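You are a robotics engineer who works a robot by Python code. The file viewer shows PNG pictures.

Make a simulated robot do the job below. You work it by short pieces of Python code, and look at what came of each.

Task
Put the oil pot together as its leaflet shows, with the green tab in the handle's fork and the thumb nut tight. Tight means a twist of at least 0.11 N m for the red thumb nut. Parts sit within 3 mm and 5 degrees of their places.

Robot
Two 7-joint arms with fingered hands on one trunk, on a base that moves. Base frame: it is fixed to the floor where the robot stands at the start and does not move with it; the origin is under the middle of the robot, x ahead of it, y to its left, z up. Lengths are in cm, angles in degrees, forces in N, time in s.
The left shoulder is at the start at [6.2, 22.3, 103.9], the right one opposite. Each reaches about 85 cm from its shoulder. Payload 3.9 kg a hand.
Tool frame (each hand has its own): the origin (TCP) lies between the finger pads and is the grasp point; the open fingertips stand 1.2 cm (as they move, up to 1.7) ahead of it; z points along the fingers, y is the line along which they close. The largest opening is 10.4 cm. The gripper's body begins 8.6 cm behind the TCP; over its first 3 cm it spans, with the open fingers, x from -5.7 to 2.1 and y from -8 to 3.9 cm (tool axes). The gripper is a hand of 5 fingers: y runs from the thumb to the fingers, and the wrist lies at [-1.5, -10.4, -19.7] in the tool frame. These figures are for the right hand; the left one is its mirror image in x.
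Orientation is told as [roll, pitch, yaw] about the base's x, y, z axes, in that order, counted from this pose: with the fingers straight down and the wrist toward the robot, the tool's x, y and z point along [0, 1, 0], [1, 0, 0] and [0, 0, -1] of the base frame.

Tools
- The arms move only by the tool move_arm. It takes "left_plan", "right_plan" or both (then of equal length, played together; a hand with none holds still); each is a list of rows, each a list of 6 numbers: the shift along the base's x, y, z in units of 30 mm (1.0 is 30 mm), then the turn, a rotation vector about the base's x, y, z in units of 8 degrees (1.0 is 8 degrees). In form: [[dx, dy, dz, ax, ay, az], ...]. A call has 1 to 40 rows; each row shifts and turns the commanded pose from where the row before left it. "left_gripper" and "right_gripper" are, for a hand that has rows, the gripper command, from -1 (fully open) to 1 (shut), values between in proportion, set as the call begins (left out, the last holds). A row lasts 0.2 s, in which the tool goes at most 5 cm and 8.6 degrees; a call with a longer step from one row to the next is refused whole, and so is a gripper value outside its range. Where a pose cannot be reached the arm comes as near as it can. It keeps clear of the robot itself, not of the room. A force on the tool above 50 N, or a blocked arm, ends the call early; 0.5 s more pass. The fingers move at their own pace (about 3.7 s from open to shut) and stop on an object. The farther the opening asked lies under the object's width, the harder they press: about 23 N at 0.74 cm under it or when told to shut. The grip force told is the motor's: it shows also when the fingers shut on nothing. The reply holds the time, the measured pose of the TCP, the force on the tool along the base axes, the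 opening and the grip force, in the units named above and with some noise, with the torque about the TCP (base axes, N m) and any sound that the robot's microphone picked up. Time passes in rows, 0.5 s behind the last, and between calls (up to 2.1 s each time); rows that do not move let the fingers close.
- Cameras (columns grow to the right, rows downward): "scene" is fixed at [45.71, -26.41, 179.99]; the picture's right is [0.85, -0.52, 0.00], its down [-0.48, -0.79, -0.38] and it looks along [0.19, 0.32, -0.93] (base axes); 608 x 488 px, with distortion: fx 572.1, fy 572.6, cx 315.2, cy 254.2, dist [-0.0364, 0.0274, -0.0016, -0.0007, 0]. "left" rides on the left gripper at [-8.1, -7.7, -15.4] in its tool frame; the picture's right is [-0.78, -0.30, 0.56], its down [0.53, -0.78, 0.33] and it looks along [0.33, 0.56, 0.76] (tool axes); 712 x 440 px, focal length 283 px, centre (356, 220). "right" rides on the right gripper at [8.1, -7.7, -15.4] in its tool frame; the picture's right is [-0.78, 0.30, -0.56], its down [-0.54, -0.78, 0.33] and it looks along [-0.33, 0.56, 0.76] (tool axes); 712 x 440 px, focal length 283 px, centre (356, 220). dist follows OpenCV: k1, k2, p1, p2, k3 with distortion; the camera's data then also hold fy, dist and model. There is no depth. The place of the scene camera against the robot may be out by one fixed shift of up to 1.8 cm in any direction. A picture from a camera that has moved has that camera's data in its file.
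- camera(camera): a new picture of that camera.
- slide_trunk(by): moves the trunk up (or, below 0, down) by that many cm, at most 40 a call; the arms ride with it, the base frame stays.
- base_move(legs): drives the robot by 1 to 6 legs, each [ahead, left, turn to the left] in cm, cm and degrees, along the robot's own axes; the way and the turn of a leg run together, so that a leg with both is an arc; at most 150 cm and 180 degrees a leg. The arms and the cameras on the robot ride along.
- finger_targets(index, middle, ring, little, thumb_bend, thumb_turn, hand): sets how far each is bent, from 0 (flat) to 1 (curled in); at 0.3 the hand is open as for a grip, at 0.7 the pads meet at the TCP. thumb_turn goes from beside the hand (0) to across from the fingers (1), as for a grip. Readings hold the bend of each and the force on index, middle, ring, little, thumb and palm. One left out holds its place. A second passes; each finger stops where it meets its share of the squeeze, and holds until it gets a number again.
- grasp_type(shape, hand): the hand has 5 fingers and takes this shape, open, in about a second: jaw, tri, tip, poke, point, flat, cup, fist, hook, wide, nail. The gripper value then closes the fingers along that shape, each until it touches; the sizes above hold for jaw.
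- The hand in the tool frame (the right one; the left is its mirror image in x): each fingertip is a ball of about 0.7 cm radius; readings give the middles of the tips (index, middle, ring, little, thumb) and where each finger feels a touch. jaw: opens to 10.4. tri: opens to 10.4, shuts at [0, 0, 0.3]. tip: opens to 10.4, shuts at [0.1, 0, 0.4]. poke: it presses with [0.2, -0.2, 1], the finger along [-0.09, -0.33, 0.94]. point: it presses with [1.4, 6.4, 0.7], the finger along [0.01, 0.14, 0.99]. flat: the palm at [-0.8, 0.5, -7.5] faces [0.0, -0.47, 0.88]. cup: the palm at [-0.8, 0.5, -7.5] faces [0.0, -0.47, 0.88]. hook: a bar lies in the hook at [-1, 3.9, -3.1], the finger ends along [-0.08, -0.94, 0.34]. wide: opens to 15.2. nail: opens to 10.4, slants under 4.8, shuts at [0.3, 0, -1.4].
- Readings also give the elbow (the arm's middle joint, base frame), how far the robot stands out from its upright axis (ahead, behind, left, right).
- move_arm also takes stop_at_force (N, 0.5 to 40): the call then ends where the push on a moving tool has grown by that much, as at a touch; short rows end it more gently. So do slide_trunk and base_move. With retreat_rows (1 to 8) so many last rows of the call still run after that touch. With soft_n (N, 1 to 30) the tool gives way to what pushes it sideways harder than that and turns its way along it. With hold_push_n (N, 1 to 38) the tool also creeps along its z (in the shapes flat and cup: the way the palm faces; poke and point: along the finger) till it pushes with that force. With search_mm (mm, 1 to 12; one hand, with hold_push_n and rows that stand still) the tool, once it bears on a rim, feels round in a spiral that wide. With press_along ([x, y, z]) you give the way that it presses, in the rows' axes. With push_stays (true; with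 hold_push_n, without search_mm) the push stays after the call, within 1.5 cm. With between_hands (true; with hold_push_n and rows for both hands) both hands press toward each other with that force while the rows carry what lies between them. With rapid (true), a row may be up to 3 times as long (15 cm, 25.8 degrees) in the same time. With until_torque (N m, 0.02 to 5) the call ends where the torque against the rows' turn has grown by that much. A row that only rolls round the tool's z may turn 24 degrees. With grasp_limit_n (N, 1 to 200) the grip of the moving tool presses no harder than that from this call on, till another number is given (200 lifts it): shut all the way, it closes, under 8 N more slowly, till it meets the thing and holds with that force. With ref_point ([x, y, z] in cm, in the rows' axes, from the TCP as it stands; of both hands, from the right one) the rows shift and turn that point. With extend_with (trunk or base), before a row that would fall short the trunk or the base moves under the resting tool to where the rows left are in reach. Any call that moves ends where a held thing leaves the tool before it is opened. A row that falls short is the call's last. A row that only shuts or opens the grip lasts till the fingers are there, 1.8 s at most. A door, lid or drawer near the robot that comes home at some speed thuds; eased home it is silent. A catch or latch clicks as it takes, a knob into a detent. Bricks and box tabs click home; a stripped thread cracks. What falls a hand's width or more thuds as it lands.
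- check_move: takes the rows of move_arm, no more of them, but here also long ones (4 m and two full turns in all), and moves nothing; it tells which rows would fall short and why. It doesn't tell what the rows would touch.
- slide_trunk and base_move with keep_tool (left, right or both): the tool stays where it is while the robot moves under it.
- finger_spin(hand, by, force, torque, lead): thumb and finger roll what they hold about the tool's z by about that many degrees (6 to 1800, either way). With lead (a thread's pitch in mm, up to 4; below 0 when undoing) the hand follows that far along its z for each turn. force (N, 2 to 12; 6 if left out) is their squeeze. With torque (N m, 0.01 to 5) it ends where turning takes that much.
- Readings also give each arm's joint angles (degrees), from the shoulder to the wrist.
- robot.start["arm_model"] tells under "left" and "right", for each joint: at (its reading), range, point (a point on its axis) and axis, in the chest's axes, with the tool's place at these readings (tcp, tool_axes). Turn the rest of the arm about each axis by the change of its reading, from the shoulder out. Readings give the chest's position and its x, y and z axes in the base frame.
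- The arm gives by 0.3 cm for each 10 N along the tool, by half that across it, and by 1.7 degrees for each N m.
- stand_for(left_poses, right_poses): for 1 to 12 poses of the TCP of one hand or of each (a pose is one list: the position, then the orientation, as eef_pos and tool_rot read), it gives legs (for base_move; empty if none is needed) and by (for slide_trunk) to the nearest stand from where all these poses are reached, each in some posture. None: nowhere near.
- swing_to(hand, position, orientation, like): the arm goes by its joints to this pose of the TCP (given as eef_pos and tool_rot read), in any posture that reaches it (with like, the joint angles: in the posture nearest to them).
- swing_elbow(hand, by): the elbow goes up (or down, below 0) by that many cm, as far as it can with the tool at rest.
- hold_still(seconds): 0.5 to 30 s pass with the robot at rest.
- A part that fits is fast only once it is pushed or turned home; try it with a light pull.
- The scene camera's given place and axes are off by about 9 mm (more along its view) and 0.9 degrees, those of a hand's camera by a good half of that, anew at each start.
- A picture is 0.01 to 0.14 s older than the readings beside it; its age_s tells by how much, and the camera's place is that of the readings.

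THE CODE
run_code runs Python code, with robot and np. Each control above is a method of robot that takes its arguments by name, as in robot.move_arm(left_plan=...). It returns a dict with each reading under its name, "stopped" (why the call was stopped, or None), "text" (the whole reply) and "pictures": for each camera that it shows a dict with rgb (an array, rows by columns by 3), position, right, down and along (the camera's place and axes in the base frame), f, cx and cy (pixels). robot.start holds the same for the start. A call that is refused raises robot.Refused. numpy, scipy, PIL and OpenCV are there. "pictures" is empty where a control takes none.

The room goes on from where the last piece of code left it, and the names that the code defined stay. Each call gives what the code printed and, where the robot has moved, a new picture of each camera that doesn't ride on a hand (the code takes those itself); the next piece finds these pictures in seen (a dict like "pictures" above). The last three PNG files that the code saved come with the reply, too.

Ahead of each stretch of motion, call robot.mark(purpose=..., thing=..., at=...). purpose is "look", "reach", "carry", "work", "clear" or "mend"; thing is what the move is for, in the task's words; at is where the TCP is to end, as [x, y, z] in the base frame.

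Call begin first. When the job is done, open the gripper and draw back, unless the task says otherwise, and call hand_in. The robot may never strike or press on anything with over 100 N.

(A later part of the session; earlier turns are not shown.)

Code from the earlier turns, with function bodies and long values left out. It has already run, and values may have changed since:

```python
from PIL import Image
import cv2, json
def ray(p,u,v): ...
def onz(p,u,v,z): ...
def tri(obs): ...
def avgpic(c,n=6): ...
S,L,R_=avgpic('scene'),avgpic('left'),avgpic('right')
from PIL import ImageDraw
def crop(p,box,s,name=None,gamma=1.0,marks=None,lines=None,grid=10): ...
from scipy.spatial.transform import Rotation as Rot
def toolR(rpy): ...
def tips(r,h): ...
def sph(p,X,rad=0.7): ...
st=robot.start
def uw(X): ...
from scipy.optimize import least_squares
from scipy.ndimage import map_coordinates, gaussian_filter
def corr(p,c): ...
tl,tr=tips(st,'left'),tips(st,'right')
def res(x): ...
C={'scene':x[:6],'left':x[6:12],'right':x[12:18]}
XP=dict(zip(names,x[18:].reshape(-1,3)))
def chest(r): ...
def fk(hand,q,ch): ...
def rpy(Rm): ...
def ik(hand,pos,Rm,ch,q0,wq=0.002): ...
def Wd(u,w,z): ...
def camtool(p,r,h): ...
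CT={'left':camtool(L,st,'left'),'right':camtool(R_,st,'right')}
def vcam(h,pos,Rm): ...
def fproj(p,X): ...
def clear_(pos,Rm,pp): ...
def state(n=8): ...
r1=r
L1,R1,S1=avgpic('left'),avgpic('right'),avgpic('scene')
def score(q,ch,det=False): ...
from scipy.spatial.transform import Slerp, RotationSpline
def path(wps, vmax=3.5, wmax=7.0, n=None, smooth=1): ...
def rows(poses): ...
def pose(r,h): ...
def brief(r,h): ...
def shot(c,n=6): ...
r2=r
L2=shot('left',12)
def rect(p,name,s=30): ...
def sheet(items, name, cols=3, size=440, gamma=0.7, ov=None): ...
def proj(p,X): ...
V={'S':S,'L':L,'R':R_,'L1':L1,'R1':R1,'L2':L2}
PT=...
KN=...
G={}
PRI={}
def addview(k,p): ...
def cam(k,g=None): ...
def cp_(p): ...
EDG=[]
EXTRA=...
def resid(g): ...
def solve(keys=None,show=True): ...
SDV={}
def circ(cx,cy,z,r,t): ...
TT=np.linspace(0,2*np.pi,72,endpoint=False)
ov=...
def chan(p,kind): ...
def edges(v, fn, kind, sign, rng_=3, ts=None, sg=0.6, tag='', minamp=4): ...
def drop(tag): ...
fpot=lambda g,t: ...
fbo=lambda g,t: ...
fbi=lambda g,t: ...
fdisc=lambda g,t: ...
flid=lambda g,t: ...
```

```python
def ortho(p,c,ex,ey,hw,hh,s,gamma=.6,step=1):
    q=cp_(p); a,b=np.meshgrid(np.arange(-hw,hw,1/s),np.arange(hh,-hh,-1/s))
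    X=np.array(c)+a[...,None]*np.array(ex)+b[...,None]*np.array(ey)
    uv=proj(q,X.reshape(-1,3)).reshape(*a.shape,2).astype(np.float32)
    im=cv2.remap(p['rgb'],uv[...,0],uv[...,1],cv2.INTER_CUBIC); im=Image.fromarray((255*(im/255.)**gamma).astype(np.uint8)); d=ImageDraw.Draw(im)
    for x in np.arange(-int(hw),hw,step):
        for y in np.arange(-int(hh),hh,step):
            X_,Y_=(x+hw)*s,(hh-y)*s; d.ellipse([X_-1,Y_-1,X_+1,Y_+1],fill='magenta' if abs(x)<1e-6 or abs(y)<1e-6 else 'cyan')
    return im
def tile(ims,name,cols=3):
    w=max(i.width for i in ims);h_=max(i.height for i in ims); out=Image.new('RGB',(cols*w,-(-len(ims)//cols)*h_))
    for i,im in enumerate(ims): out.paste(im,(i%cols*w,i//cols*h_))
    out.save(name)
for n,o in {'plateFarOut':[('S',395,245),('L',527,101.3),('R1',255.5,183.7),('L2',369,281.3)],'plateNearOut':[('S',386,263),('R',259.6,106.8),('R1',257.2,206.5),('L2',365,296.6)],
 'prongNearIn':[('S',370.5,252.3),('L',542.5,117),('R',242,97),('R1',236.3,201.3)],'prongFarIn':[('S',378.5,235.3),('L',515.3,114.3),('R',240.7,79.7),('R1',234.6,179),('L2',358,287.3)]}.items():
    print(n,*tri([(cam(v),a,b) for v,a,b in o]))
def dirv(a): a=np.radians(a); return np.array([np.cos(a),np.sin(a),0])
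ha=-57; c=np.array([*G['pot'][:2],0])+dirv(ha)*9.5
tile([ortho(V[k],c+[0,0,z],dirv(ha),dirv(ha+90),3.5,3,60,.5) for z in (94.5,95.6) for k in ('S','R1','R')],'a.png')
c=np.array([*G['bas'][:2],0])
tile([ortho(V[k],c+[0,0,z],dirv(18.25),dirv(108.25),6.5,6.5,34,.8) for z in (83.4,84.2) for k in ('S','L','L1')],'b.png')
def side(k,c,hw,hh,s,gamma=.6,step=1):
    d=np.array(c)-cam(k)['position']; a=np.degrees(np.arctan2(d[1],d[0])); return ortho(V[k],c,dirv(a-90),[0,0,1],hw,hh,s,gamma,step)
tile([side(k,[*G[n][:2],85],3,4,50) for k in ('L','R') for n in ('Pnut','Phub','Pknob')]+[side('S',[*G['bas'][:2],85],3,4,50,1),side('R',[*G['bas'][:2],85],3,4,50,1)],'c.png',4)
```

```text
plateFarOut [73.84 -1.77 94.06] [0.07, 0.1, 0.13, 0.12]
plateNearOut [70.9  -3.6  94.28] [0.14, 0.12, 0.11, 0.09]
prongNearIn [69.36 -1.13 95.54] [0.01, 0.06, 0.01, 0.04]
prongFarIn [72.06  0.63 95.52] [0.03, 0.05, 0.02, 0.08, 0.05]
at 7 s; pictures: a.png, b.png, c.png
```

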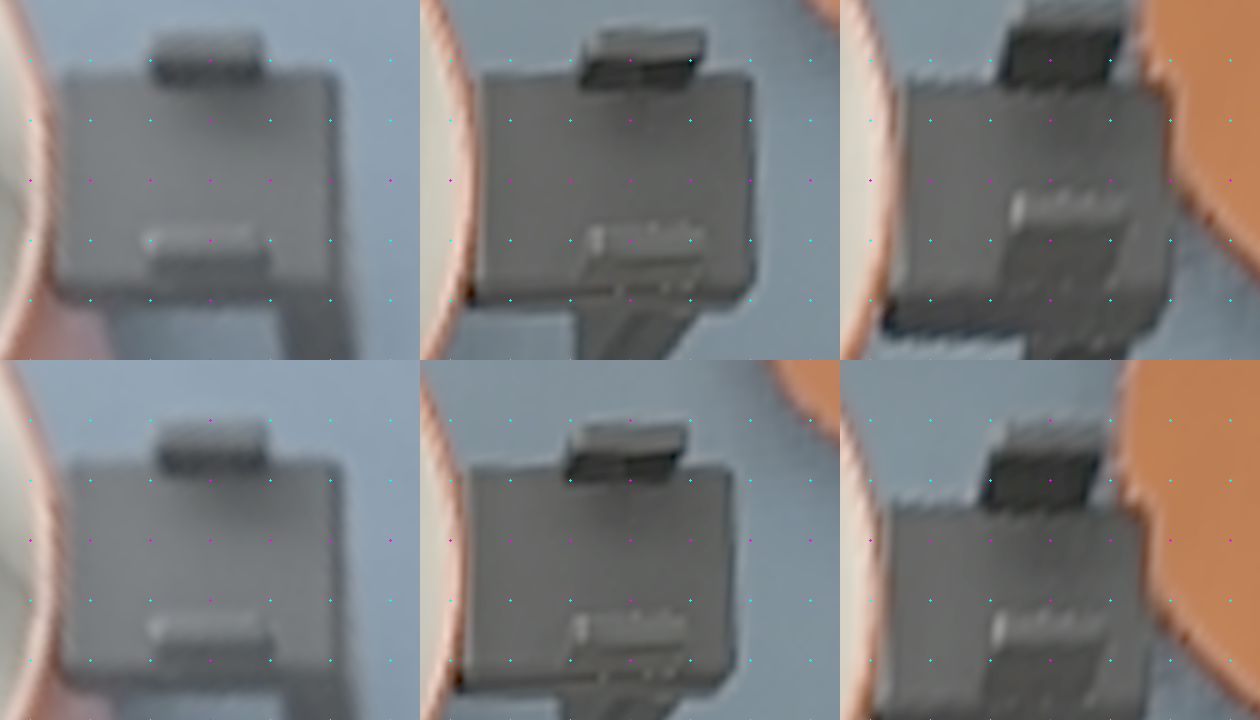

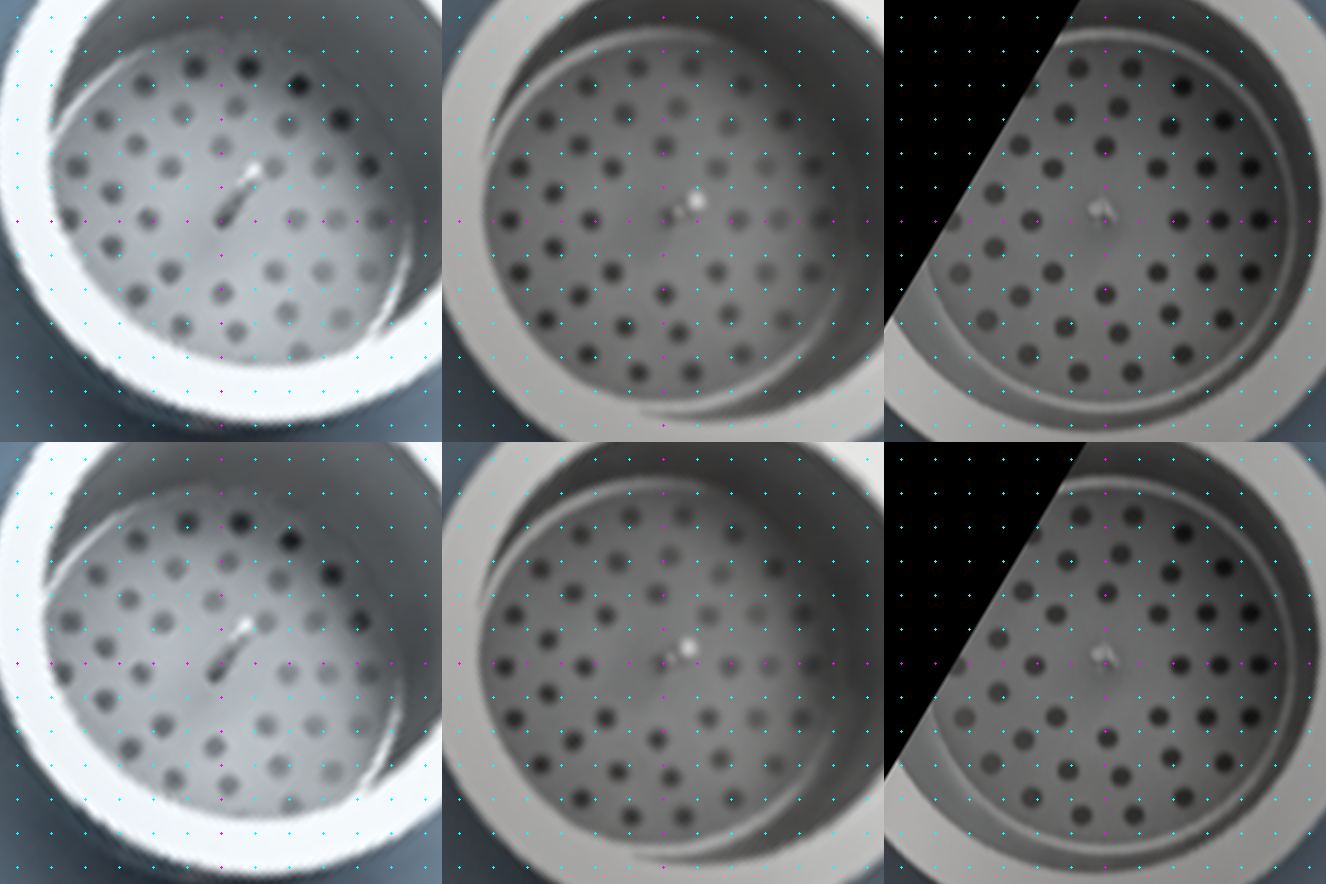

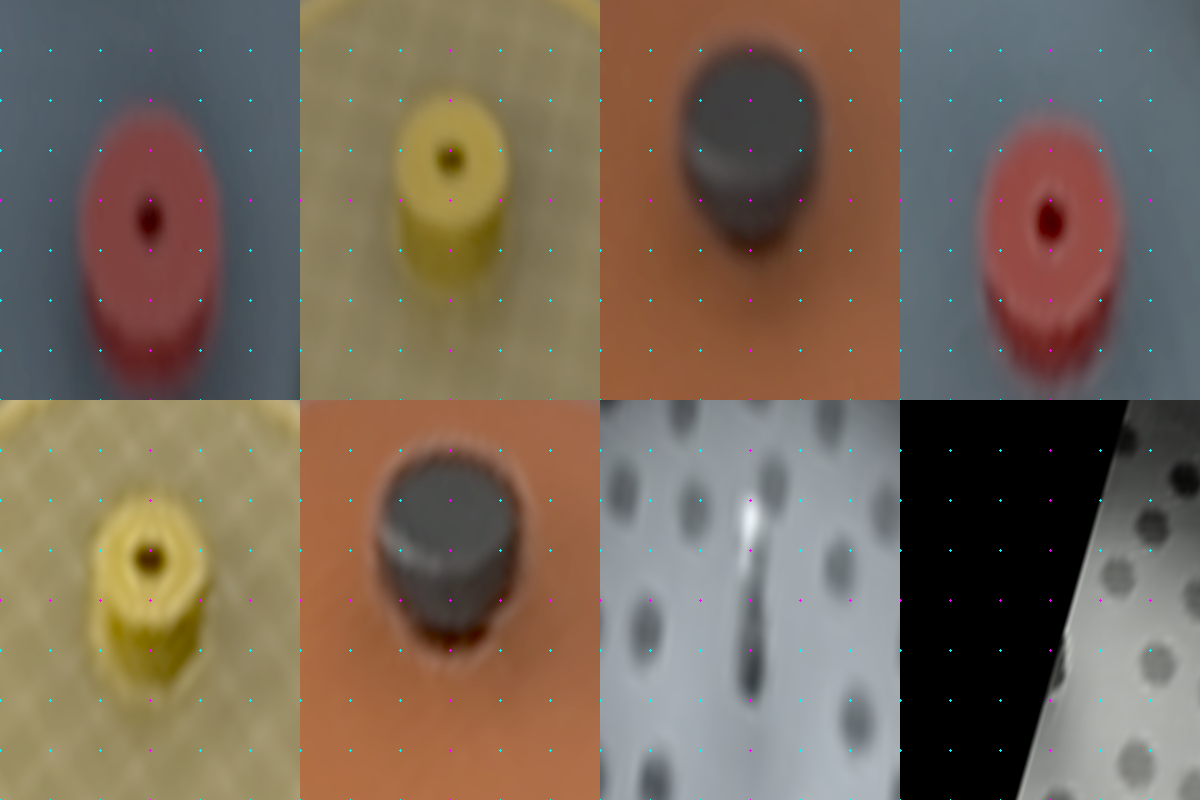

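```python
def toolside(p,r,h,x=0,hw=9,hh=8,zc=-5,s=40,gamma=.55):
    pos,Rm=pose(r,h); return ortho(p,pos+Rm@[x,0,zc],Rm[:,1],-Rm[:,2],hw,hh,s,gamma)
tile([toolside(R_,st,'right',0.6),toolside(S,st,'left',-0.3),toolside(L2,r2,'left',0),toolside(S,st,'right',-2)],'a.png',2)
tile([side(k,[*G['bas'][:2],85.5],10,8,35,.6) for k in ('S','R')],'b.png',2)
```

```text
at 7 s; pictures: a.png, b.png
```

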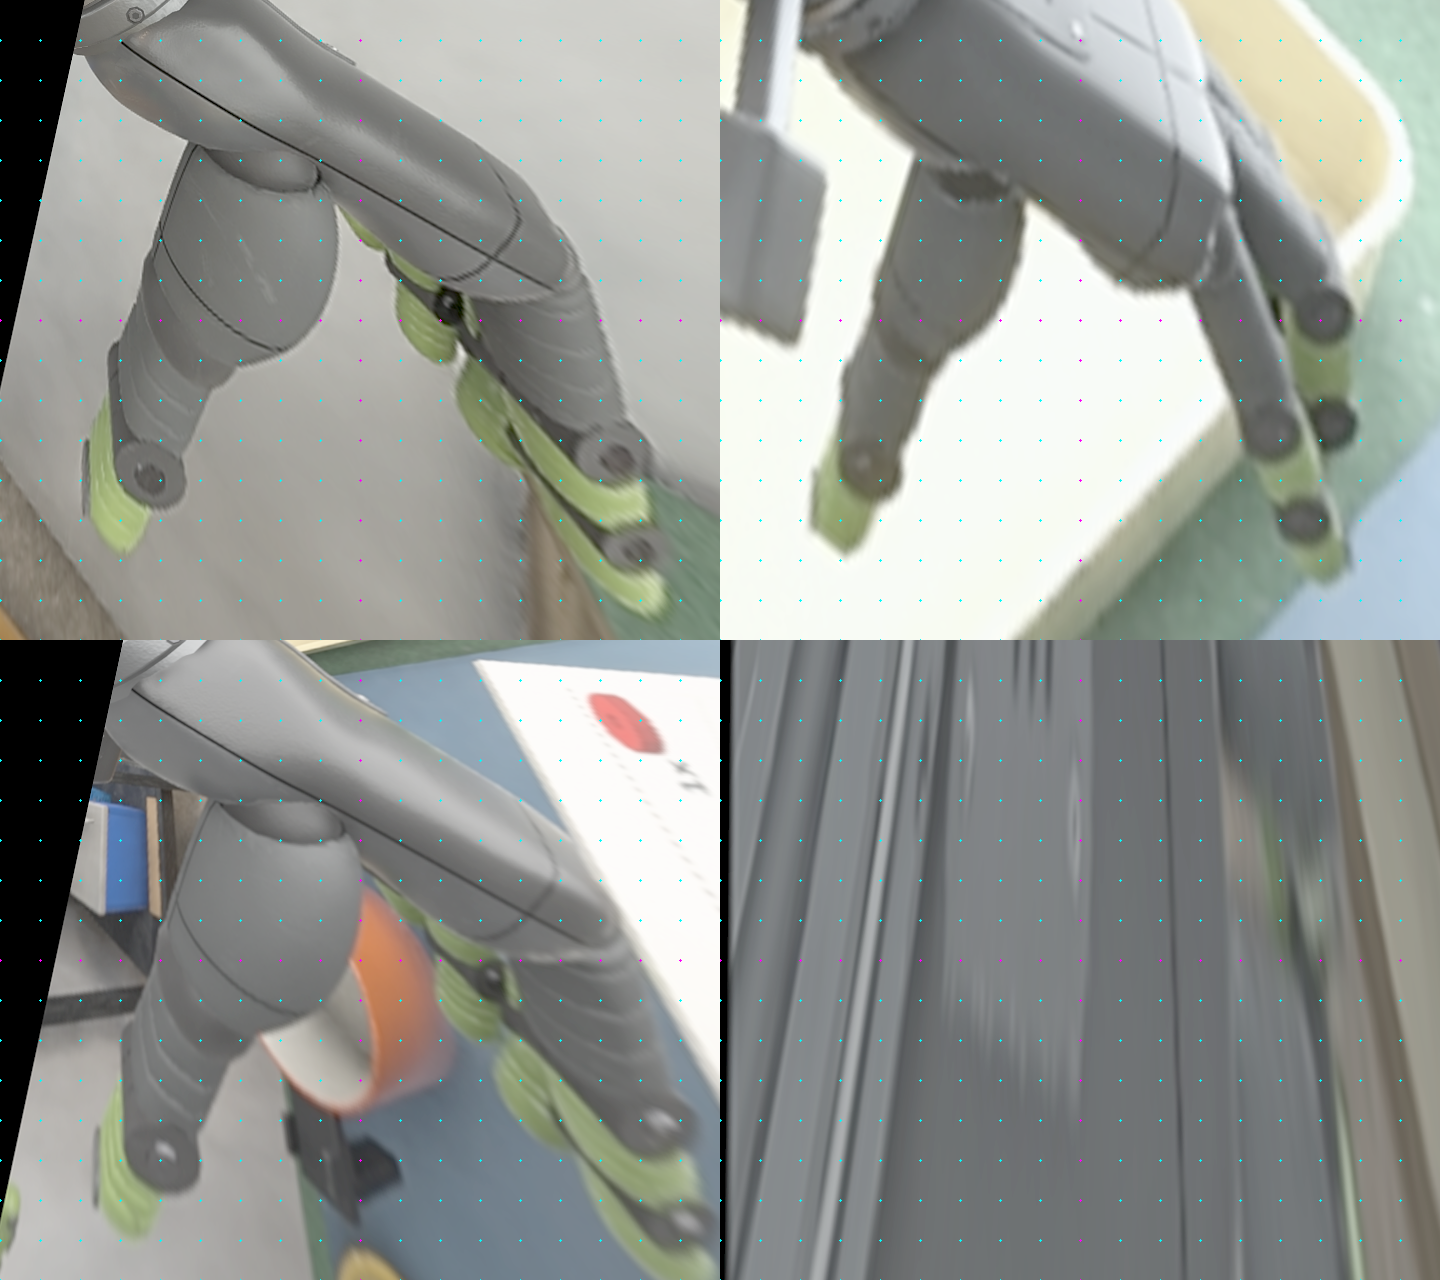

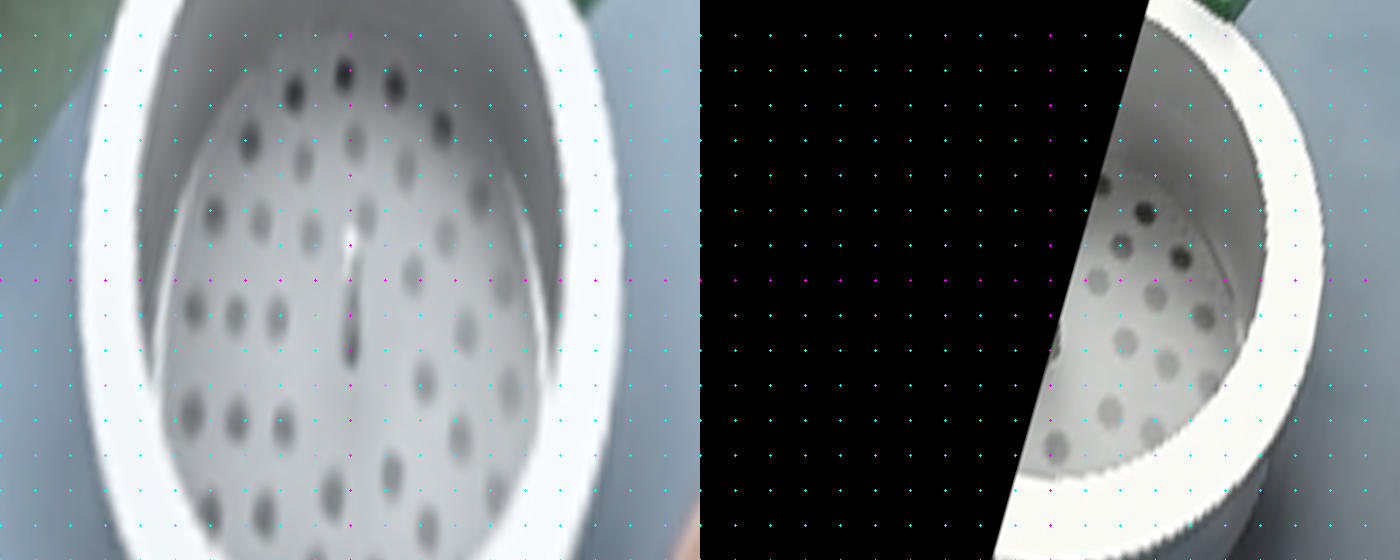

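```python
bc=np.array([*G['bas'][:2],0]); ta=18.25
Rb=toolR([0,-8,ta]); pb=bc+dirv(ta)*9.17-Rb[:,0]*0.2+[0,0,88.4]
p0,Ra=pose(r2,'left')
Rm_=Slerp([0,1],Rot.from_matrix([Ra,Rb]))
pl=path([(p0,Ra),(np.array([71,25,113.5]),Rm_(.55).as_matrix()),(pb+[0,0,5],Rb)],vmax=3.2,wmax=7)
def trace(h,pl,r,extra=None):
    qq=np.array(r[h+'_joint angles']); ch=chest(r)
    for p_,R__ in pl:
        qq,e=ik(h,p_,R__,ch,qq); pp=fk(h,qq,ch)[2]; print(p_,rpy(R__).round(0),qq.round(0),round(e,2),'elbow',pp[3].round(0),np.array(clear_(p_,R__,pp))[:2] if h=='left' else '')
trace('left',pl,r2)
print(robot.check_move(left_plan=rows(pl))['text'])
pc=np.array([*G['pot'][:2],0]); fa=-56.7
Rp=toolR([0,-8,fa]); pp_=pc+dirv(fa)*9.17-Rp[:,0]*0.2+[0,0,95.3]
print(robot.check_move(left_plan=rows([pl[0],pl[10],(pb,Rb),(pb+[0,0,14],Rb),(pp_+[0,0,7],Rp),(pp_,Rp)]))['text'])
```

```text
[ 80.78  23.66 120.52] [-45.  63.  47.] [ 125.   18.  -56.   25.   94. -105.  102.] 0.0 elbow [ 50.  39. 118.] [4.99 9.65]
[ 80.34  23.72 120.51] [-44.  62.  47.] [ 124.   19.  -57.   27.   94. -105.  102.] 0.0 elbow [ 50.  39. 118.] [ 5.2  10.27]
[ 79.48  23.82 120.4 ] [-42.  58.  47.] [ 124.   20.  -57.   31.   93. -106.  102.] 0.0 elbow [ 49.  40. 118.] [ 5.36 11.55]
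[ 78.23  23.98 120.05] [-39.  54.  47.] [ 124.   22.  -58.   38.   92. -107.  101.] 0.0 elbow [ 49.  41. 117.] [ 5.44 13.55]
[ 76.83  24.17 119.38] [-36.  48.  46.] [ 123.   24.  -59.   45.   91. -108.   99.] 0.0 elbow [ 49.  42. 117.] [ 5.4  14.99]
[ 75.5   24.35 118.49] [-33.  43.  44.] [ 123.   27.  -60.   52.   90. -109.   98.] 0.0 elbow [ 49.  43. 116.] [ 5.26 15.82]
[ 74.24  24.52 117.4 ] [-30.  37.  43.] [ 122.   29.  -61.   59.   89. -109.   96.] 0.0 elbow [ 48.  44. 116.] [ 5.08 16.72]
[ 73.06  24.69 116.17] [-28.  32.  41.] [ 122.   31.  -62.   66.   88. -110.   95.] 0.0 elbow [ 48.  45. 115.] [ 4.95 17.68]
[ 71.97  24.85 114.84] [-25.  26.  39.] [ 121.   33.  -63.   72.   86. -110.   93.] 0.0 elbow [ 48.  46. 115.] [ 4.91 18.7 ]
[ 70.96  25.01 113.44] [-22.  21.  37.] [ 120.   35.  -64.   79.   84. -110.   91.] 0.0 elbow [ 47.  47. 114.] [ 5.03 19.77]
[ 70.01  25.16 111.69] [-19.  16.  35.] [ 119.   36.  -65.   85.   82. -109.   90.] 0.0 elbow [ 47.  48. 114.] [ 5.29 20.88]
[ 69.12  25.31 109.39] [-16.  12.  32.] [ 118.   38.  -67.   93.   80. -108.   89.] 0.0 elbow [ 46.  49. 113.] [ 5.26 22.04]
[ 68.27  25.45 106.61] [-13.   7.  30.] [ 116.   41.  -69.  100.   77. -107.   89.] 0.0 elbow [ 46.  50. 112.] [ 4.72 22.95]
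[ 67.49  25.59 103.43] [-10.   3.  27.] [ 114.   43.  -71.  107.   73. -105.   88.] 0.0 elbow [ 46.  51. 111.] [ 4.74 23.72]
[66.77 25.72 99.93] [-6. -1. 24.] [ 111.   44.  -74.  114.   67. -103.   88.] 0.0 elbow [ 45.  52. 109.] [ 5.73 24.55]
[66.2  25.84 96.73] [-3. -5. 21.] [ 109.   45.  -77.  120.   62. -102.   89.] 0.0 elbow [ 45.  52. 108.] [ 7.34 25.29]
[65.86 25.91 94.52] [-1. -7. 19.] [ 107.   46.  -80.  123.   57. -101.   89.] 0.0 elbow [ 45.  52. 107.] [ 8.68 25.8 ]
[65.7  25.94 93.4 ] [ 0. -8. 18.] [ 106.   46.  -81.  124.   55. -101.   89.] 0.0 elbow [ 45.  52. 107.] [ 9.36 26.06]
every row is in reach
left fingertips at the last pose, as now bent (base frame): [[71.3, 27.3, 94.0], [70.9, 29.0, 93.9], [70.4, 30.6, 94.3], [69.4, 31.9, 96.2], [60.1, 24.3, 92.5]]
every row is in reach
left fingertips at the last pose, as now bent (base frame): [[73.3, -5.9, 95.9], [74.8, -5.1, 95.8], [76.2, -4.2, 96.2], [77.2, -2.9, 98.1], [67.4, 4.1, 94.4]]
at 7 s; pictures: scene
```

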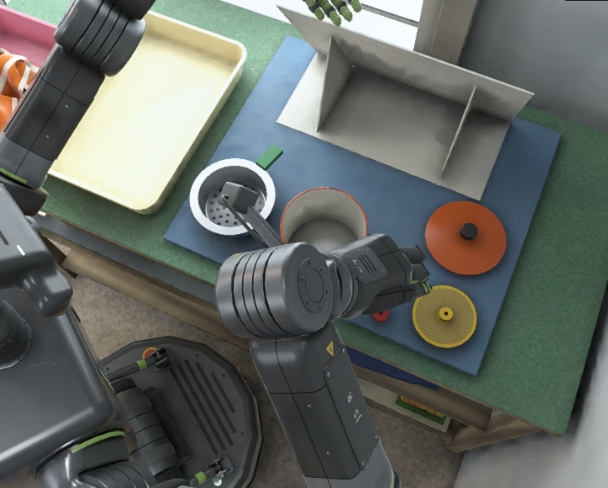

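```python
fl=lambda a:[round(float(x),2) for x in a]
gv=lambda gap:float(1-2*gap/10.4)
pl=path([(p0,Ra),(np.array([69.8,24.8,113.5]),Rm_(.55).as_matrix()),(pb+[0,0,4.5],Rb)],vmax=3.2,wmax=7)
robot.mark(purpose='reach',thing='strainer with the green tab',at=fl(pb))
r=robot.grasp_type(shape='tri',hand='left'); print(r['left_fingertips'],r['left_bend'])
r=robot.move_arm(left_plan=rows(pl),left_gripper=gv(8.4)); brief(r,'left'); r3=r; print(r['left_bend'],r['left_elbow'])
L3=shot('left'); addview('L3',L3)
def over(k,curves,name,box=(0,0,712,440),s=2,gamma=.8,lines=None):
    q=cam(k); return crop(V[k],box,s,name,gamma,marks=np.vstack([proj(q,c) for c in curves]),lines=lines,grid=50 if s<3 else 20)
HOL=np.array([[rr*np.cos(2*np.pi*i/n),rr*np.sin(2*np.pi*i/n)] for n,rr in ((8,2.19),(13,3.37),(18,4.55)) for i in range(n)])
over('L3',[fbo(G,TT),fbi(G,TT),fpot(G,TT),np.array([G['Ptab'+k] for k in 'ABCD'])],'a.png',lines=[sph(cam('L3'),X) for X in tips(r,'left')])
```

```text
[[-0.78, 5.84, 0.27], [0.9, 5.9, 0.39], [2.47, -0.79, -5.38], [3.66, -0.93, -5.6], [0.04, -5.94, 0.25]] [0.31, 0.3, 0.94, 0.93, 0.3, 0.97]
t 12.3 stopped None
  left eef_pos [65.78, 26.11, 93.05]
  left tool_rot [0.2, -8.0, 18.1]
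  left contact_force [0.0, 0.1, -0.6]
  left torque [-0.03, -0.04, -0.01]
  left finger_gap 8.31
  left gripper_force 0.0
  left finger forces [0.0, 0.0, 0.0, 0.1, 0.0, 0.0]
  left fingertips [[-0.93, 4.88, 0.44], [0.9, 4.86, 0.39], [2.51, -0.7, -5.6], [3.57, -0.82, -6.23], [-0.05, -5.02, 0.3]]
  left joint angles [117.1, 46.8, -93.9, 124.9, 59.0, -94.2, 93.6]
  chest [17.6, 7.53, 104.5] [-16.5, 22.6]
  >> left joints allow a turn about the tool's z of: [240.0, -90.0]
[0.37, 0.38, 0.95, 0.96, 0.39, 0.98] [44.03, 52.52, 110.39]
at 12 s; pictures: scene, a.png
```

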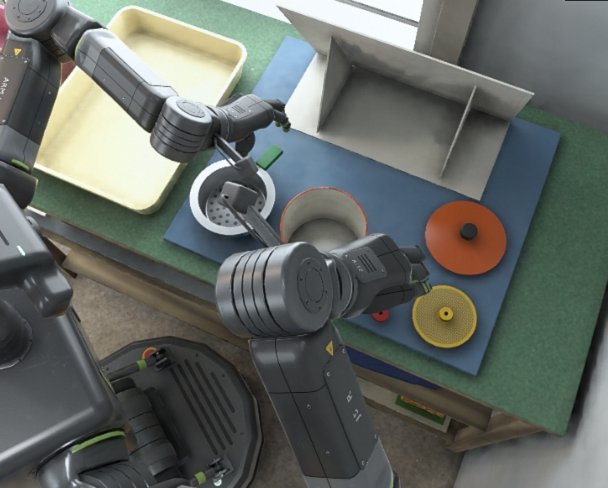

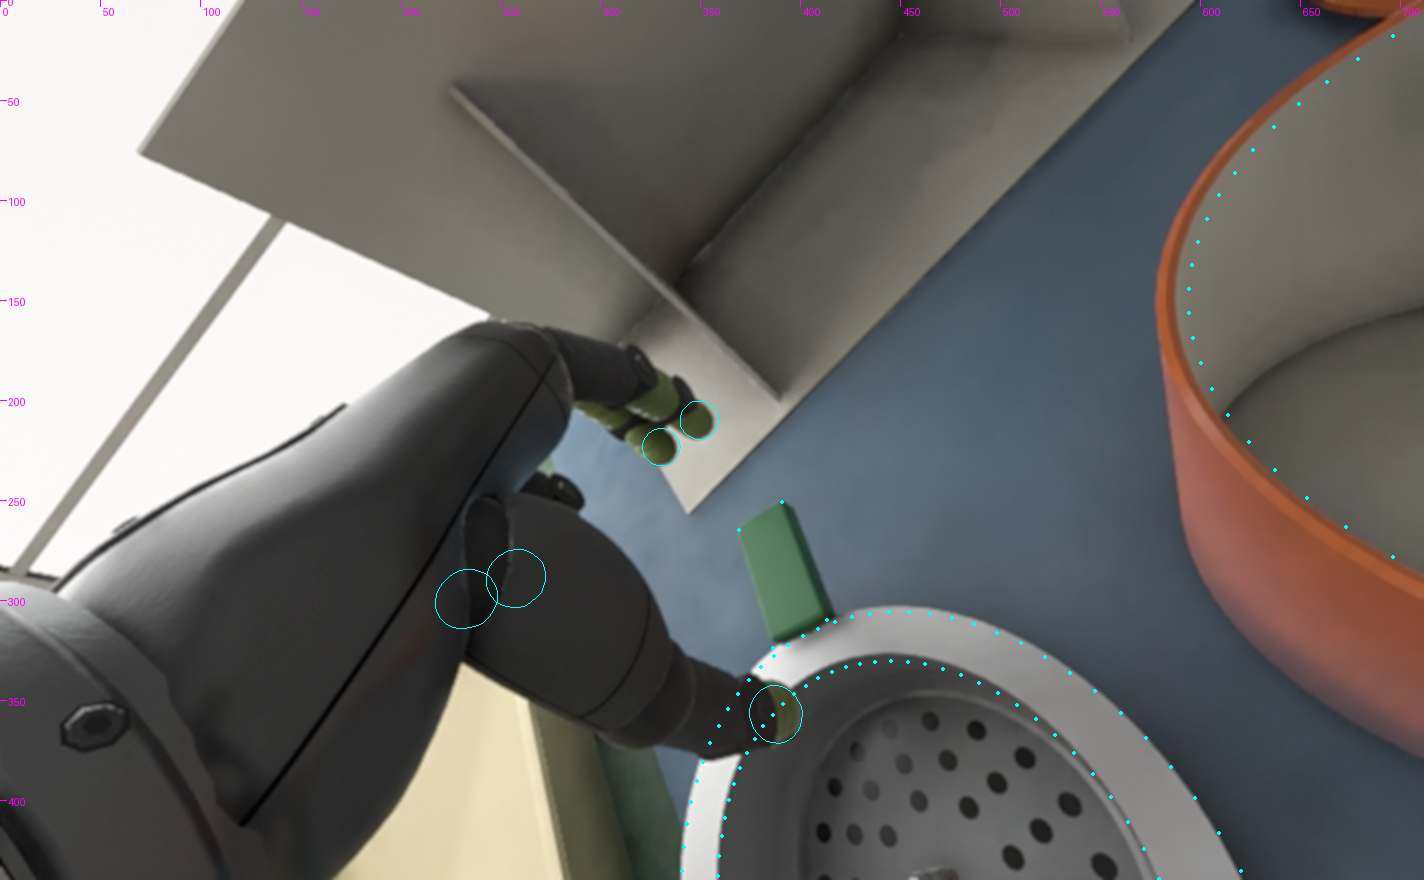

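```python
def blobs(v,fn,rad=0.3,tag='',sg=0.35,mincon=6,idx=None,maxoff=0.35,normal=None):
    # dark dots at 3D points fn(g); measured in the rectified plane
    q=cam(v); X=fn(G); im=chan(V[v],'lum'); keep=[];uv=[]
    a,b=np.meshgrid(np.arange(-.55,.551,.05),np.arange(-.55,.551,.05)); rr=np.hypot(a,b)
    for i in (range(len(X)) if idx is None else idx):
        c=X[i].copy(); ok=True
        for it in range(6):
            w=proj(q,c+np.stack([a.ravel(),b.ravel(),0*a.ravel()],1))
            if w.min()<1 or w[:,0].max()>im.shape[1]-2 or w[:,1].max()>im.shape[0]-2: ok=False;break
            I=map_coordinates(im,[w[:,1],w[:,0]],order=1).reshape(a.shape); ring=(rr>.46)&(rr<.56)
            A=np.stack([np.ones(ring.sum()),a[ring],b[ring]],1); co=np.linalg.lstsq(A,I[ring],rcond=None)[0]
            D=(np.median(I[ring]) if it<3 else co[0]+co[1]*a+co[2]*b)-I; con=D[rr<.5].max(); ww=np.maximum(D-.3*con,0)*(rr<.5)
            if con<mincon: ok=False;break
            c[:2]+=[(ww*a).sum()/ww.sum(),(ww*b).sum()/ww.sum()]
        if ok and np.linalg.norm(c-X[i])<maxoff and D[ring].std()<.15*con and D[rr<.12].mean()>.7*con: keep.append(i); uv.append(proj(q,c)[0])
    if keep:
        k2=np.repeat(keep,2); EDG.append((v,lambda g,k2=k2:fn(g)[k2],np.repeat(uv,2,0),np.tile(np.eye(2),(len(keep),1)),sg,tag))
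    return len(keep)
G['hol']=np.array([2.19,3.37,4.55,4.4]); G['basa']=np.array([18.25])
HA=np.concatenate([2*np.pi*np.arange(n)/n for n in (8,13,18)]); HI=np.repeat([0,1,2],[8,13,18])
fhol=lambda g:circ(g['bas'][0],g['bas'][1],g['bas'][2]-g['hol'][3],g['hol'][HI],HA+np.radians(g['basa'][0]))
for k in V:
    if 'dv'+k in PRI: PRI['dv'+k]=(np.zeros(6),np.array([.07]*3+[.12]*3))
PT['topL'].append(('L3',68.5,76)); PT['baseFL'].append(('L3',344,256.5)); PT['tabA'].append(('L3',369,263.3));PT['tabB'].append(('L3',390.7,250));PT['tabC'].append(('L3',386.3,319.3));PT['tabD'].append(('L3',413,308))
edges('L3',fpot,'B',-1,9,tag='t'); edges('L3',fbo,'R',-1,5,tag='t'); edges('L3',fbi,'lum',1,5,tag='t')
solve(show=False); drop('t')
edges('L3',fpot,'B',-1,4,tag='init',sg=2); edges('L3',fbo,'R',-1,3,tag='init'); edges('L3',fbi,'lum',1,3,tag='init')
print([blobs(v,fhol,tag='init') for v in ('S','L','R','L1','L3')])
solve()
over('L3',[fbo(G,TT),fbi(G,TT),fpot(G,TT),fhol(G),np.array([G['Ptab'+k] for k in 'ABCD'])],'a.png',box=(300,170,640,440),s=4,lines=[sph(corr(L3,G['Cleft']),X) for X in tips(r3,'left')])
```

```text
[30, 39, 8, 33, 16]
rms 0.5958365447638265
Cscene [-1.1   0.35  1.87 -0.11 -0.23  0.78] +- [0.2  0.18 0.17 0.11 0.11 0.11]
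Cleft [ 0.19  0.2   0.65  0.15 -0.21  0.16] +- [0.08 0.08 0.11 0.11 0.09 0.12]
Cright [ 0.15  0.03 -0.13 -0.16 -0.22 -0.06] +- [0.11 0.08 0.13 0.14 0.12 0.13]
dvL [-0.01 -0.03 -0.02 -0.13 -0.01  0.02] +- [0.06 0.06 0.06 0.1  0.08 0.07]
dvR [ 0.09 -0.01 -0.03 -0.09 -0.   -0.06] +- [0.09 0.06 0.06 0.11 0.09 0.1 ]
dvL1 [-0.13 -0.03  0.1  -0.   -0.01 -0.  ] +- [0.08 0.06 0.07 0.09 0.08 0.08]
dvR1 [-0.06  0.01  0.02  0.06 -0.03  0.05] +- [0.09 0.06 0.06 0.11 0.09 0.1 ]
dvL2 [ 0.05  0.    0.03  0.2  -0.   -0.07] +- [0.08 0.07 0.07 0.16 0.09 0.11]
Pnut [67.9  -7.87 84.47] +- [0.11 0.07 0.15]
Phub [ 76.84 -14.07  85.69] +- [0.12 0.08 0.15]
Pknob [89.   -4.24 86.6 ] +- [0.13 0.09 0.15]
PmatFR [ 75.63 -24.71  82.93] +- [0.15 0.13 0.2 ]
PmatBR [119.01   3.82  82.89] +- [0.22 0.15 0.2 ]
PmatFL [42.76 25.04 82.94] +- [0.11 0.13 0.22]
PbaseFR [96.    0.43 83.23] +- [0.22 0.11 0.21]
PbaseFL [72.75 35.47 83.24] +- [0.15 0.15 0.21]
PgusRtop [ 97.26  11.37 103.4 ] +- [0.2  0.11 0.18]
PtopL [ 76.15  37.67 109.44] +- [0.11 0.08 0.11]
PtopR [ 99.42   2.76 109.6 ] +- [0.15 0.12 0.14]
Pstudtop [56.84 23.28 86.81] +- [0.15 0.22 0.56]
PtabA [68.48 28.33 88.37] +- [0.12 0.1  0.15]
PtabB [69.19 26.22 88.37] +- [0.12 0.09 0.16]
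PtabC [63.74 26.78 88.37] +- [0.11 0.09 0.16]
PtabD [64.37 24.61 88.37] +- [0.11 0.08 0.16]
pot [65.92  6.92 94.43  6.76] +- [0.1  0.06 0.12 0.02]
bas [56.95 23.32 87.75  7.65  6.13] +- [0.09 0.07 0.14 0.02 0.02]
disc [84.33  5.49] +- [0.15 0.01]
lid [83.81  7.31] +- [0.15 0.02]
dvL3 [ 0.05  0.12 -0.1   0.01 -0.02  0.09] +- [0.07 0.07 0.09 0.09 0.09 0.09]
hol [2.17 3.35 4.55 4.4 ] +- [0.01 0.01 0.01 0.02]
basa [18.36] +- [0.13]
at 12 s; pictures: a.png
```

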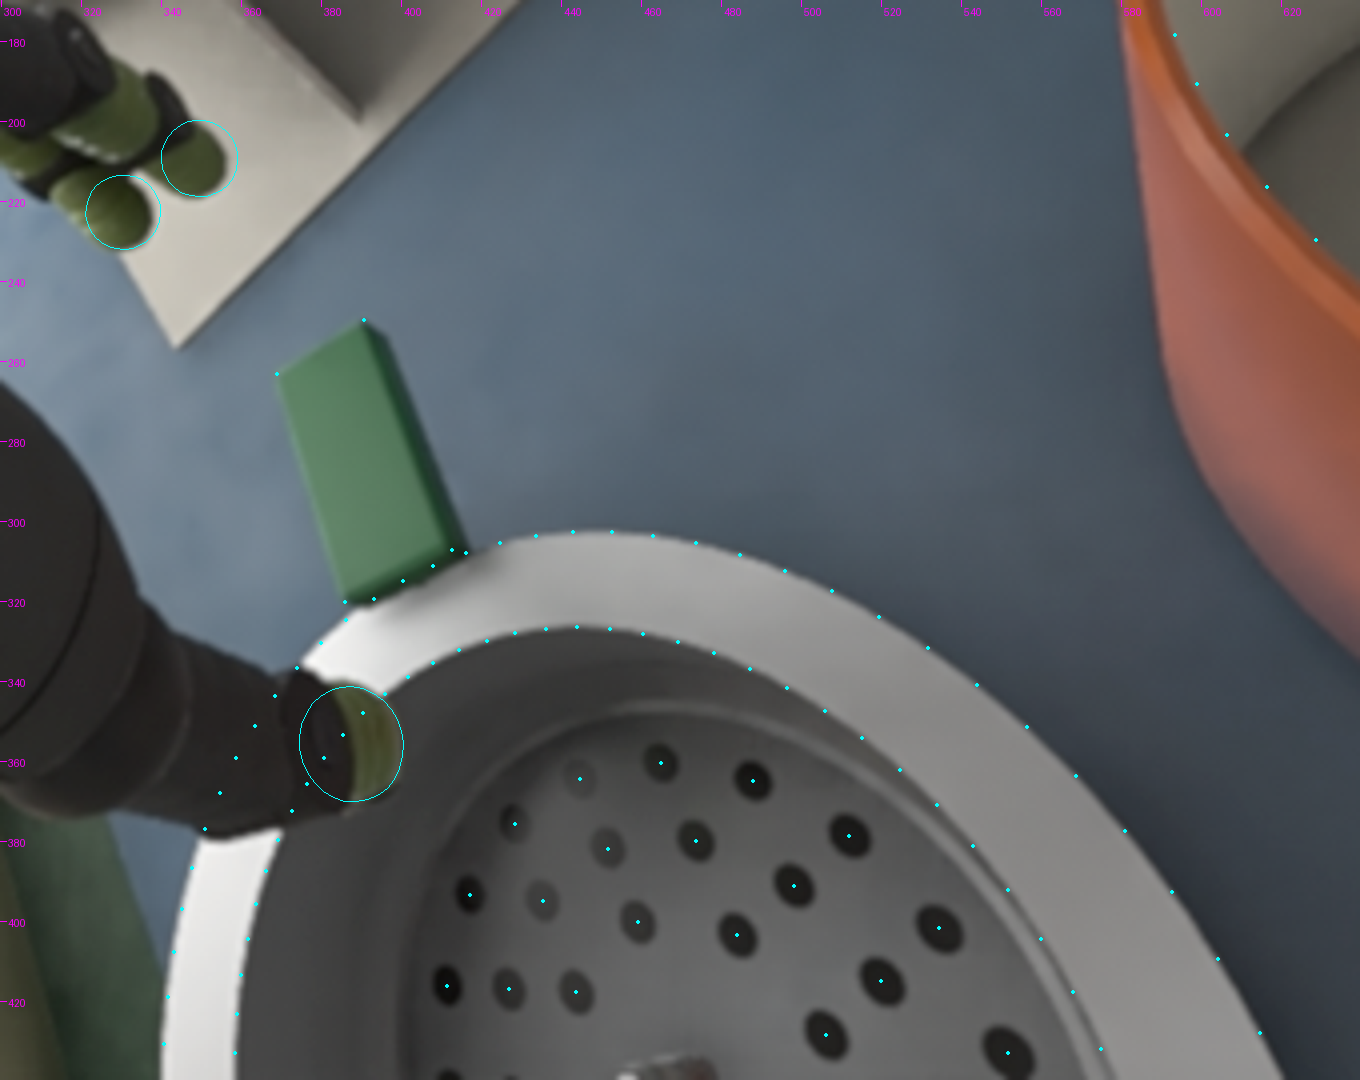

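```python
RD={'L':st,'R':st,'L1':r1,'R1':r1,'L2':r2,'L3':r3}
def ortn(M): u,_,vt=np.linalg.svd(M); return u@vt
def updCT():
    for h in ('left','right'):
        a=[camtool(V[k],RD[k],h) for k in RD if V[k]['cam']==h]
        CT[h]=(np.mean([x[0] for x in a],0),ortn(np.mean([x[1] for x in a],0)))
updCT(); print([camtool(V[k],RD[k],V[k]['cam'])[0] for k in RD])
def tview(k):
    h=V[k]['cam']; q=cam(k); t=corr(vcam(h,np.zeros(3),np.eye(3)),G['C'+h])
    M=lambda p:np.stack([p['right'],p['down'],p['along']],1)
    Rm=M(q)@M(t).T; return q['position']-Rm@t['position'],Rm
pn,Rn=tview('L3'); print(pn,rpy(Rn))
ta=18.3; bc=np.array([*G['bas'][:2],0]); Rb=toolR([0,-8,ta]); pb=bc+dirv(ta)*9.28+[0,0,87.88]; print(pb)
pl=path([(pn,Rn),(pb,Rb)],vmax=1.3)
r=robot.move_arm(left_plan=rows(pl)); brief(r,'left')
if r['stopped'] is None and max(r['left_finger forces'])<1:
    r=robot.move_arm(left_plan=[[0]*6]*2,left_gripper=1,grasp_limit_n=16); brief(r,'left'); r4=r
    L4=shot('left'); addview('L4',L4); RD['L4']=r4
    over('L4',[fbo(G,TT),fbi(G,TT),fpot(G,TT),fhol(G),np.array([G['Ptab'+k] for k in 'ABCD'])],'a.png',box=(260,170,600,440),s=4,lines=[sph(cam('L4'),X) for X in tips(r,'left')])
```

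```text
[array([ -8.06,  -7.59, -15.42]), array([  8.11,  -8.03, -15.34]), array([ -7.91,  -7.67, -15.27]), array([  8.02,  -7.74, -15.44]), array([ -8.21,  -7.61, -15.6 ]), array([ -7.95,  -7.58, -15.34])]
[65.67 26.13 92.99] [ 0.19 -8.05 18.  ]
[65.76 26.24 87.88]
t 14.1 stopped None
  left eef_pos [65.69, 26.28, 87.78]
  left tool_rot [-0.1, -7.7, 18.6]
  left contact_force [-0.7, 0.0, -0.3]
  left torque [-0.04, 0.02, 0.0]
  left finger_gap 8.31
  left gripper_force 0.0
  left finger forces [0.1, 0.0, 0.1, 0.0, 0.1, 0.0]
  left fingertips [[-0.93, 4.88, 0.44], [0.9, 4.86, 0.39], [2.51, -0.7, -5.6], [3.57, -0.82, -6.23], [-0.05, -5.02, 0.3]]
  left joint angles [110.6, 47.1, -97.0, 126.3, 51.5, -92.1, 97.7]
  chest [17.6, 7.53, 104.5] [-16.5, 22.6]
  >> left joints allow a turn about the tool's z of: [250.0, -80.0]
t 16.2 stopped None
  left eef_pos [65.69, 26.27, 87.79]
  left tool_rot [-0.2, -7.4, 18.6]
  left contact_force [0.1, -0.3, 1.0]
  left torque [-0.06, 0.09, 0.0]
  left finger_gap 5.78
  left gripper_force 16.5
  left finger forces [7.3, 8.0, 0.1, 0.0, 15.8, 0.0]
  left fingertips [[-0.83, 3.75, 0.46], [0.87, 3.7, 0.39], [2.4, -0.69, -6.27], [3.63, -0.76, -6.84], [0.04, -3.55, 0.31]]
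  left joint angles [110.6, 47.1, -96.9, 126.2, 51.7, -92.0, 97.5]
  chest [17.6, 7.53, 104.5] [-16.5, 22.6]
  >> left_mean force: [0.07, 0.07, 0.07]
  >> left_touch: [[-0.79, 3.36, 0.33], [0.89, 3.35, 0.37], -, -, [0.0, -3.04, 0.37]]
  >> right_mean force: [0.06, 0.02, -0.16]
  >> left joints allow a turn about the tool's z of: [250.0, -80.0]
at 16 s; pictures: scene, a.png
```

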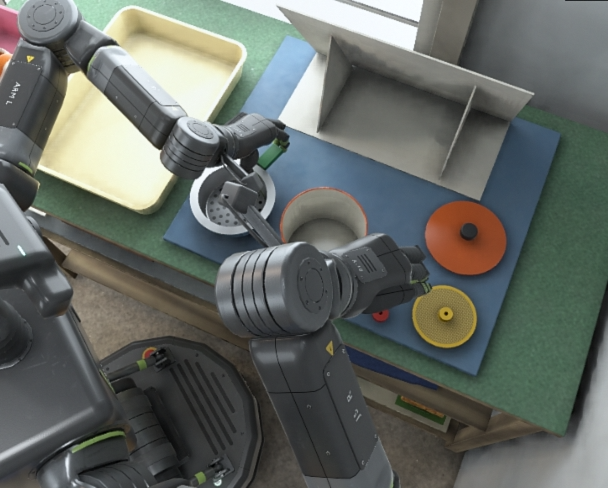

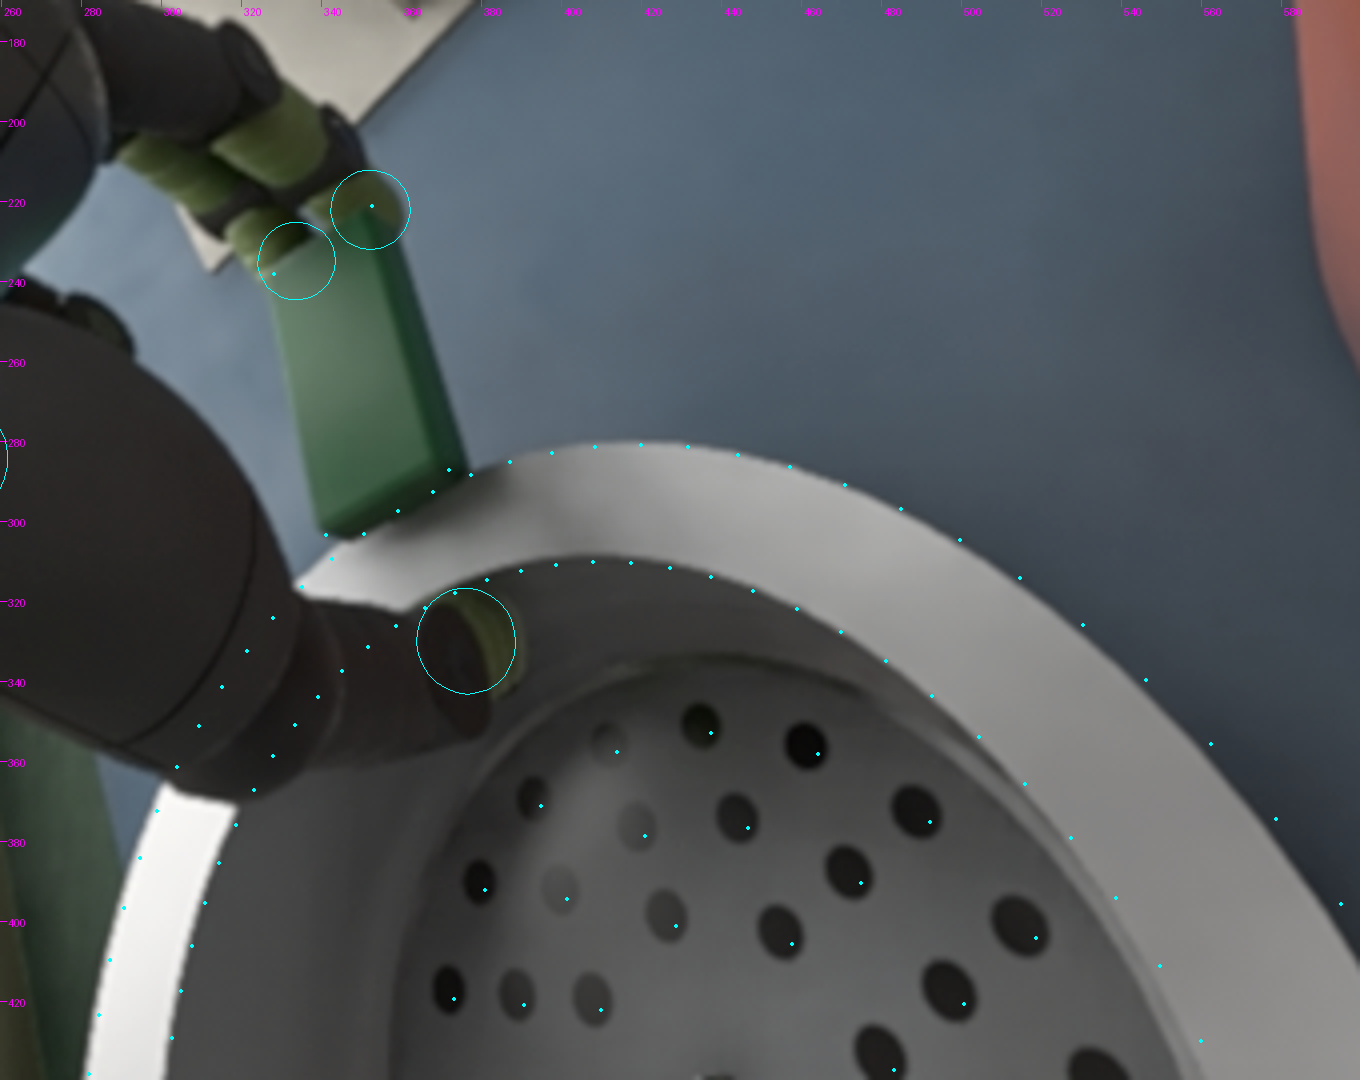

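```python
del V['L4'],G['dvL4'],PRI['dvL4'],RD['L4']
pc=np.array([*G['pot'][:2],0])
robot.mark(purpose='carry',thing='strainer with the green tab',at=fl(pc+dirv(fa)*9.28+[0,0,94.7]))
pl=path([(pb,Rb),(pb+[0,0,6],Rb)],vmax=1.6)
r=robot.move_arm(left_plan=rows(pl)); brief(r,'left'); r5=r
L5=shot('left'); addview('L5',L5); RD['L5']=r5
def body(x,Xl): return x[:3]+Xl@Rot.from_euler('xyz',x[3:6],degrees=True).as_matrix().T
def basfns(key):
    return (lambda g,t:body(g[key],circ(0,0,0,g['bas'][3],t)), lambda g,t:body(g[key],circ(0,0,0,g['bas'][4],t)), lambda g:body(g[key],circ(0,0,-g['hol'][3],g['hol'][HI],HA)))
TAB=np.array([[12.57,1.12,.62],[12.57,-1.12,.62],[7.5,1.12,.62],[7.5,-1.12,.62]])
def fitbas(key,views,x0,rgs=(9,4,2.5)):
    G[key]=np.array(x0,float); fo,fi,fh=basfns(key)
    for rg in rgs:
        drop(key); n=[]
        for v in views:
            k=rg if V[v]['cam']!='scene' else min(rg,3)
            n.append((edges(v,fo,'R',-1,k,tag=key),edges(v,fi,'lum',1,k,tag=key),blobs(v,fh,tag=key,maxoff=.5)))
        solve([key],show=False)
    print(key,G[key],'+-',SDV[key],n)
    return [fo(G,TT),fi(G,TT),fh(G),body(G[key],TAB)]
cv=fitbas('b5',['L5'],[*G['bas'][:3]+[0,0,6],0,0,18.3])
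over('L5',cv+[fpot(G,TT)],'a.png')
```

```text
t 18.0 stopped None
  left eef_pos [65.73, 26.28, 93.92]
  left tool_rot [-0.1, -7.8, 18.6]
  left contact_force [0.0, -0.8, -2.1]
  left torque [0.03, -0.16, -0.04]
  left finger_gap 5.73
  left gripper_force 16.2
  left finger forces [7.2, 7.8, 0.0, 0.1, 15.0, 0.0]
  left fingertips [[-0.83, 3.75, 0.46], [0.87, 3.7, 0.39], [2.54, -0.46, -6.48], [3.71, -0.66, -7.09], [0.04, -3.55, 0.31]]
  left joint angles [117.1, 47.0, -92.4, 124.3, 60.0, -95.0, 92.9]
  chest [17.75, 7.67, 104.71] [-16.5, 22.6]
  >> left_touch: [[-0.73, 3.21, 0.29], [0.97, 3.3, 0.35], -, -, [-0.03, -3.06, 0.38]]
  >> left joints allow a turn about the tool's z of: [240.0, -110.0]
b5 [57.15 23.42 93.6  -0.05 -1.18 18.47] +- [0.01 0.01 0.03 0.18 0.19 0.09] [(22, 25, 16)]
at 18 s; pictures: scene, a.png
```

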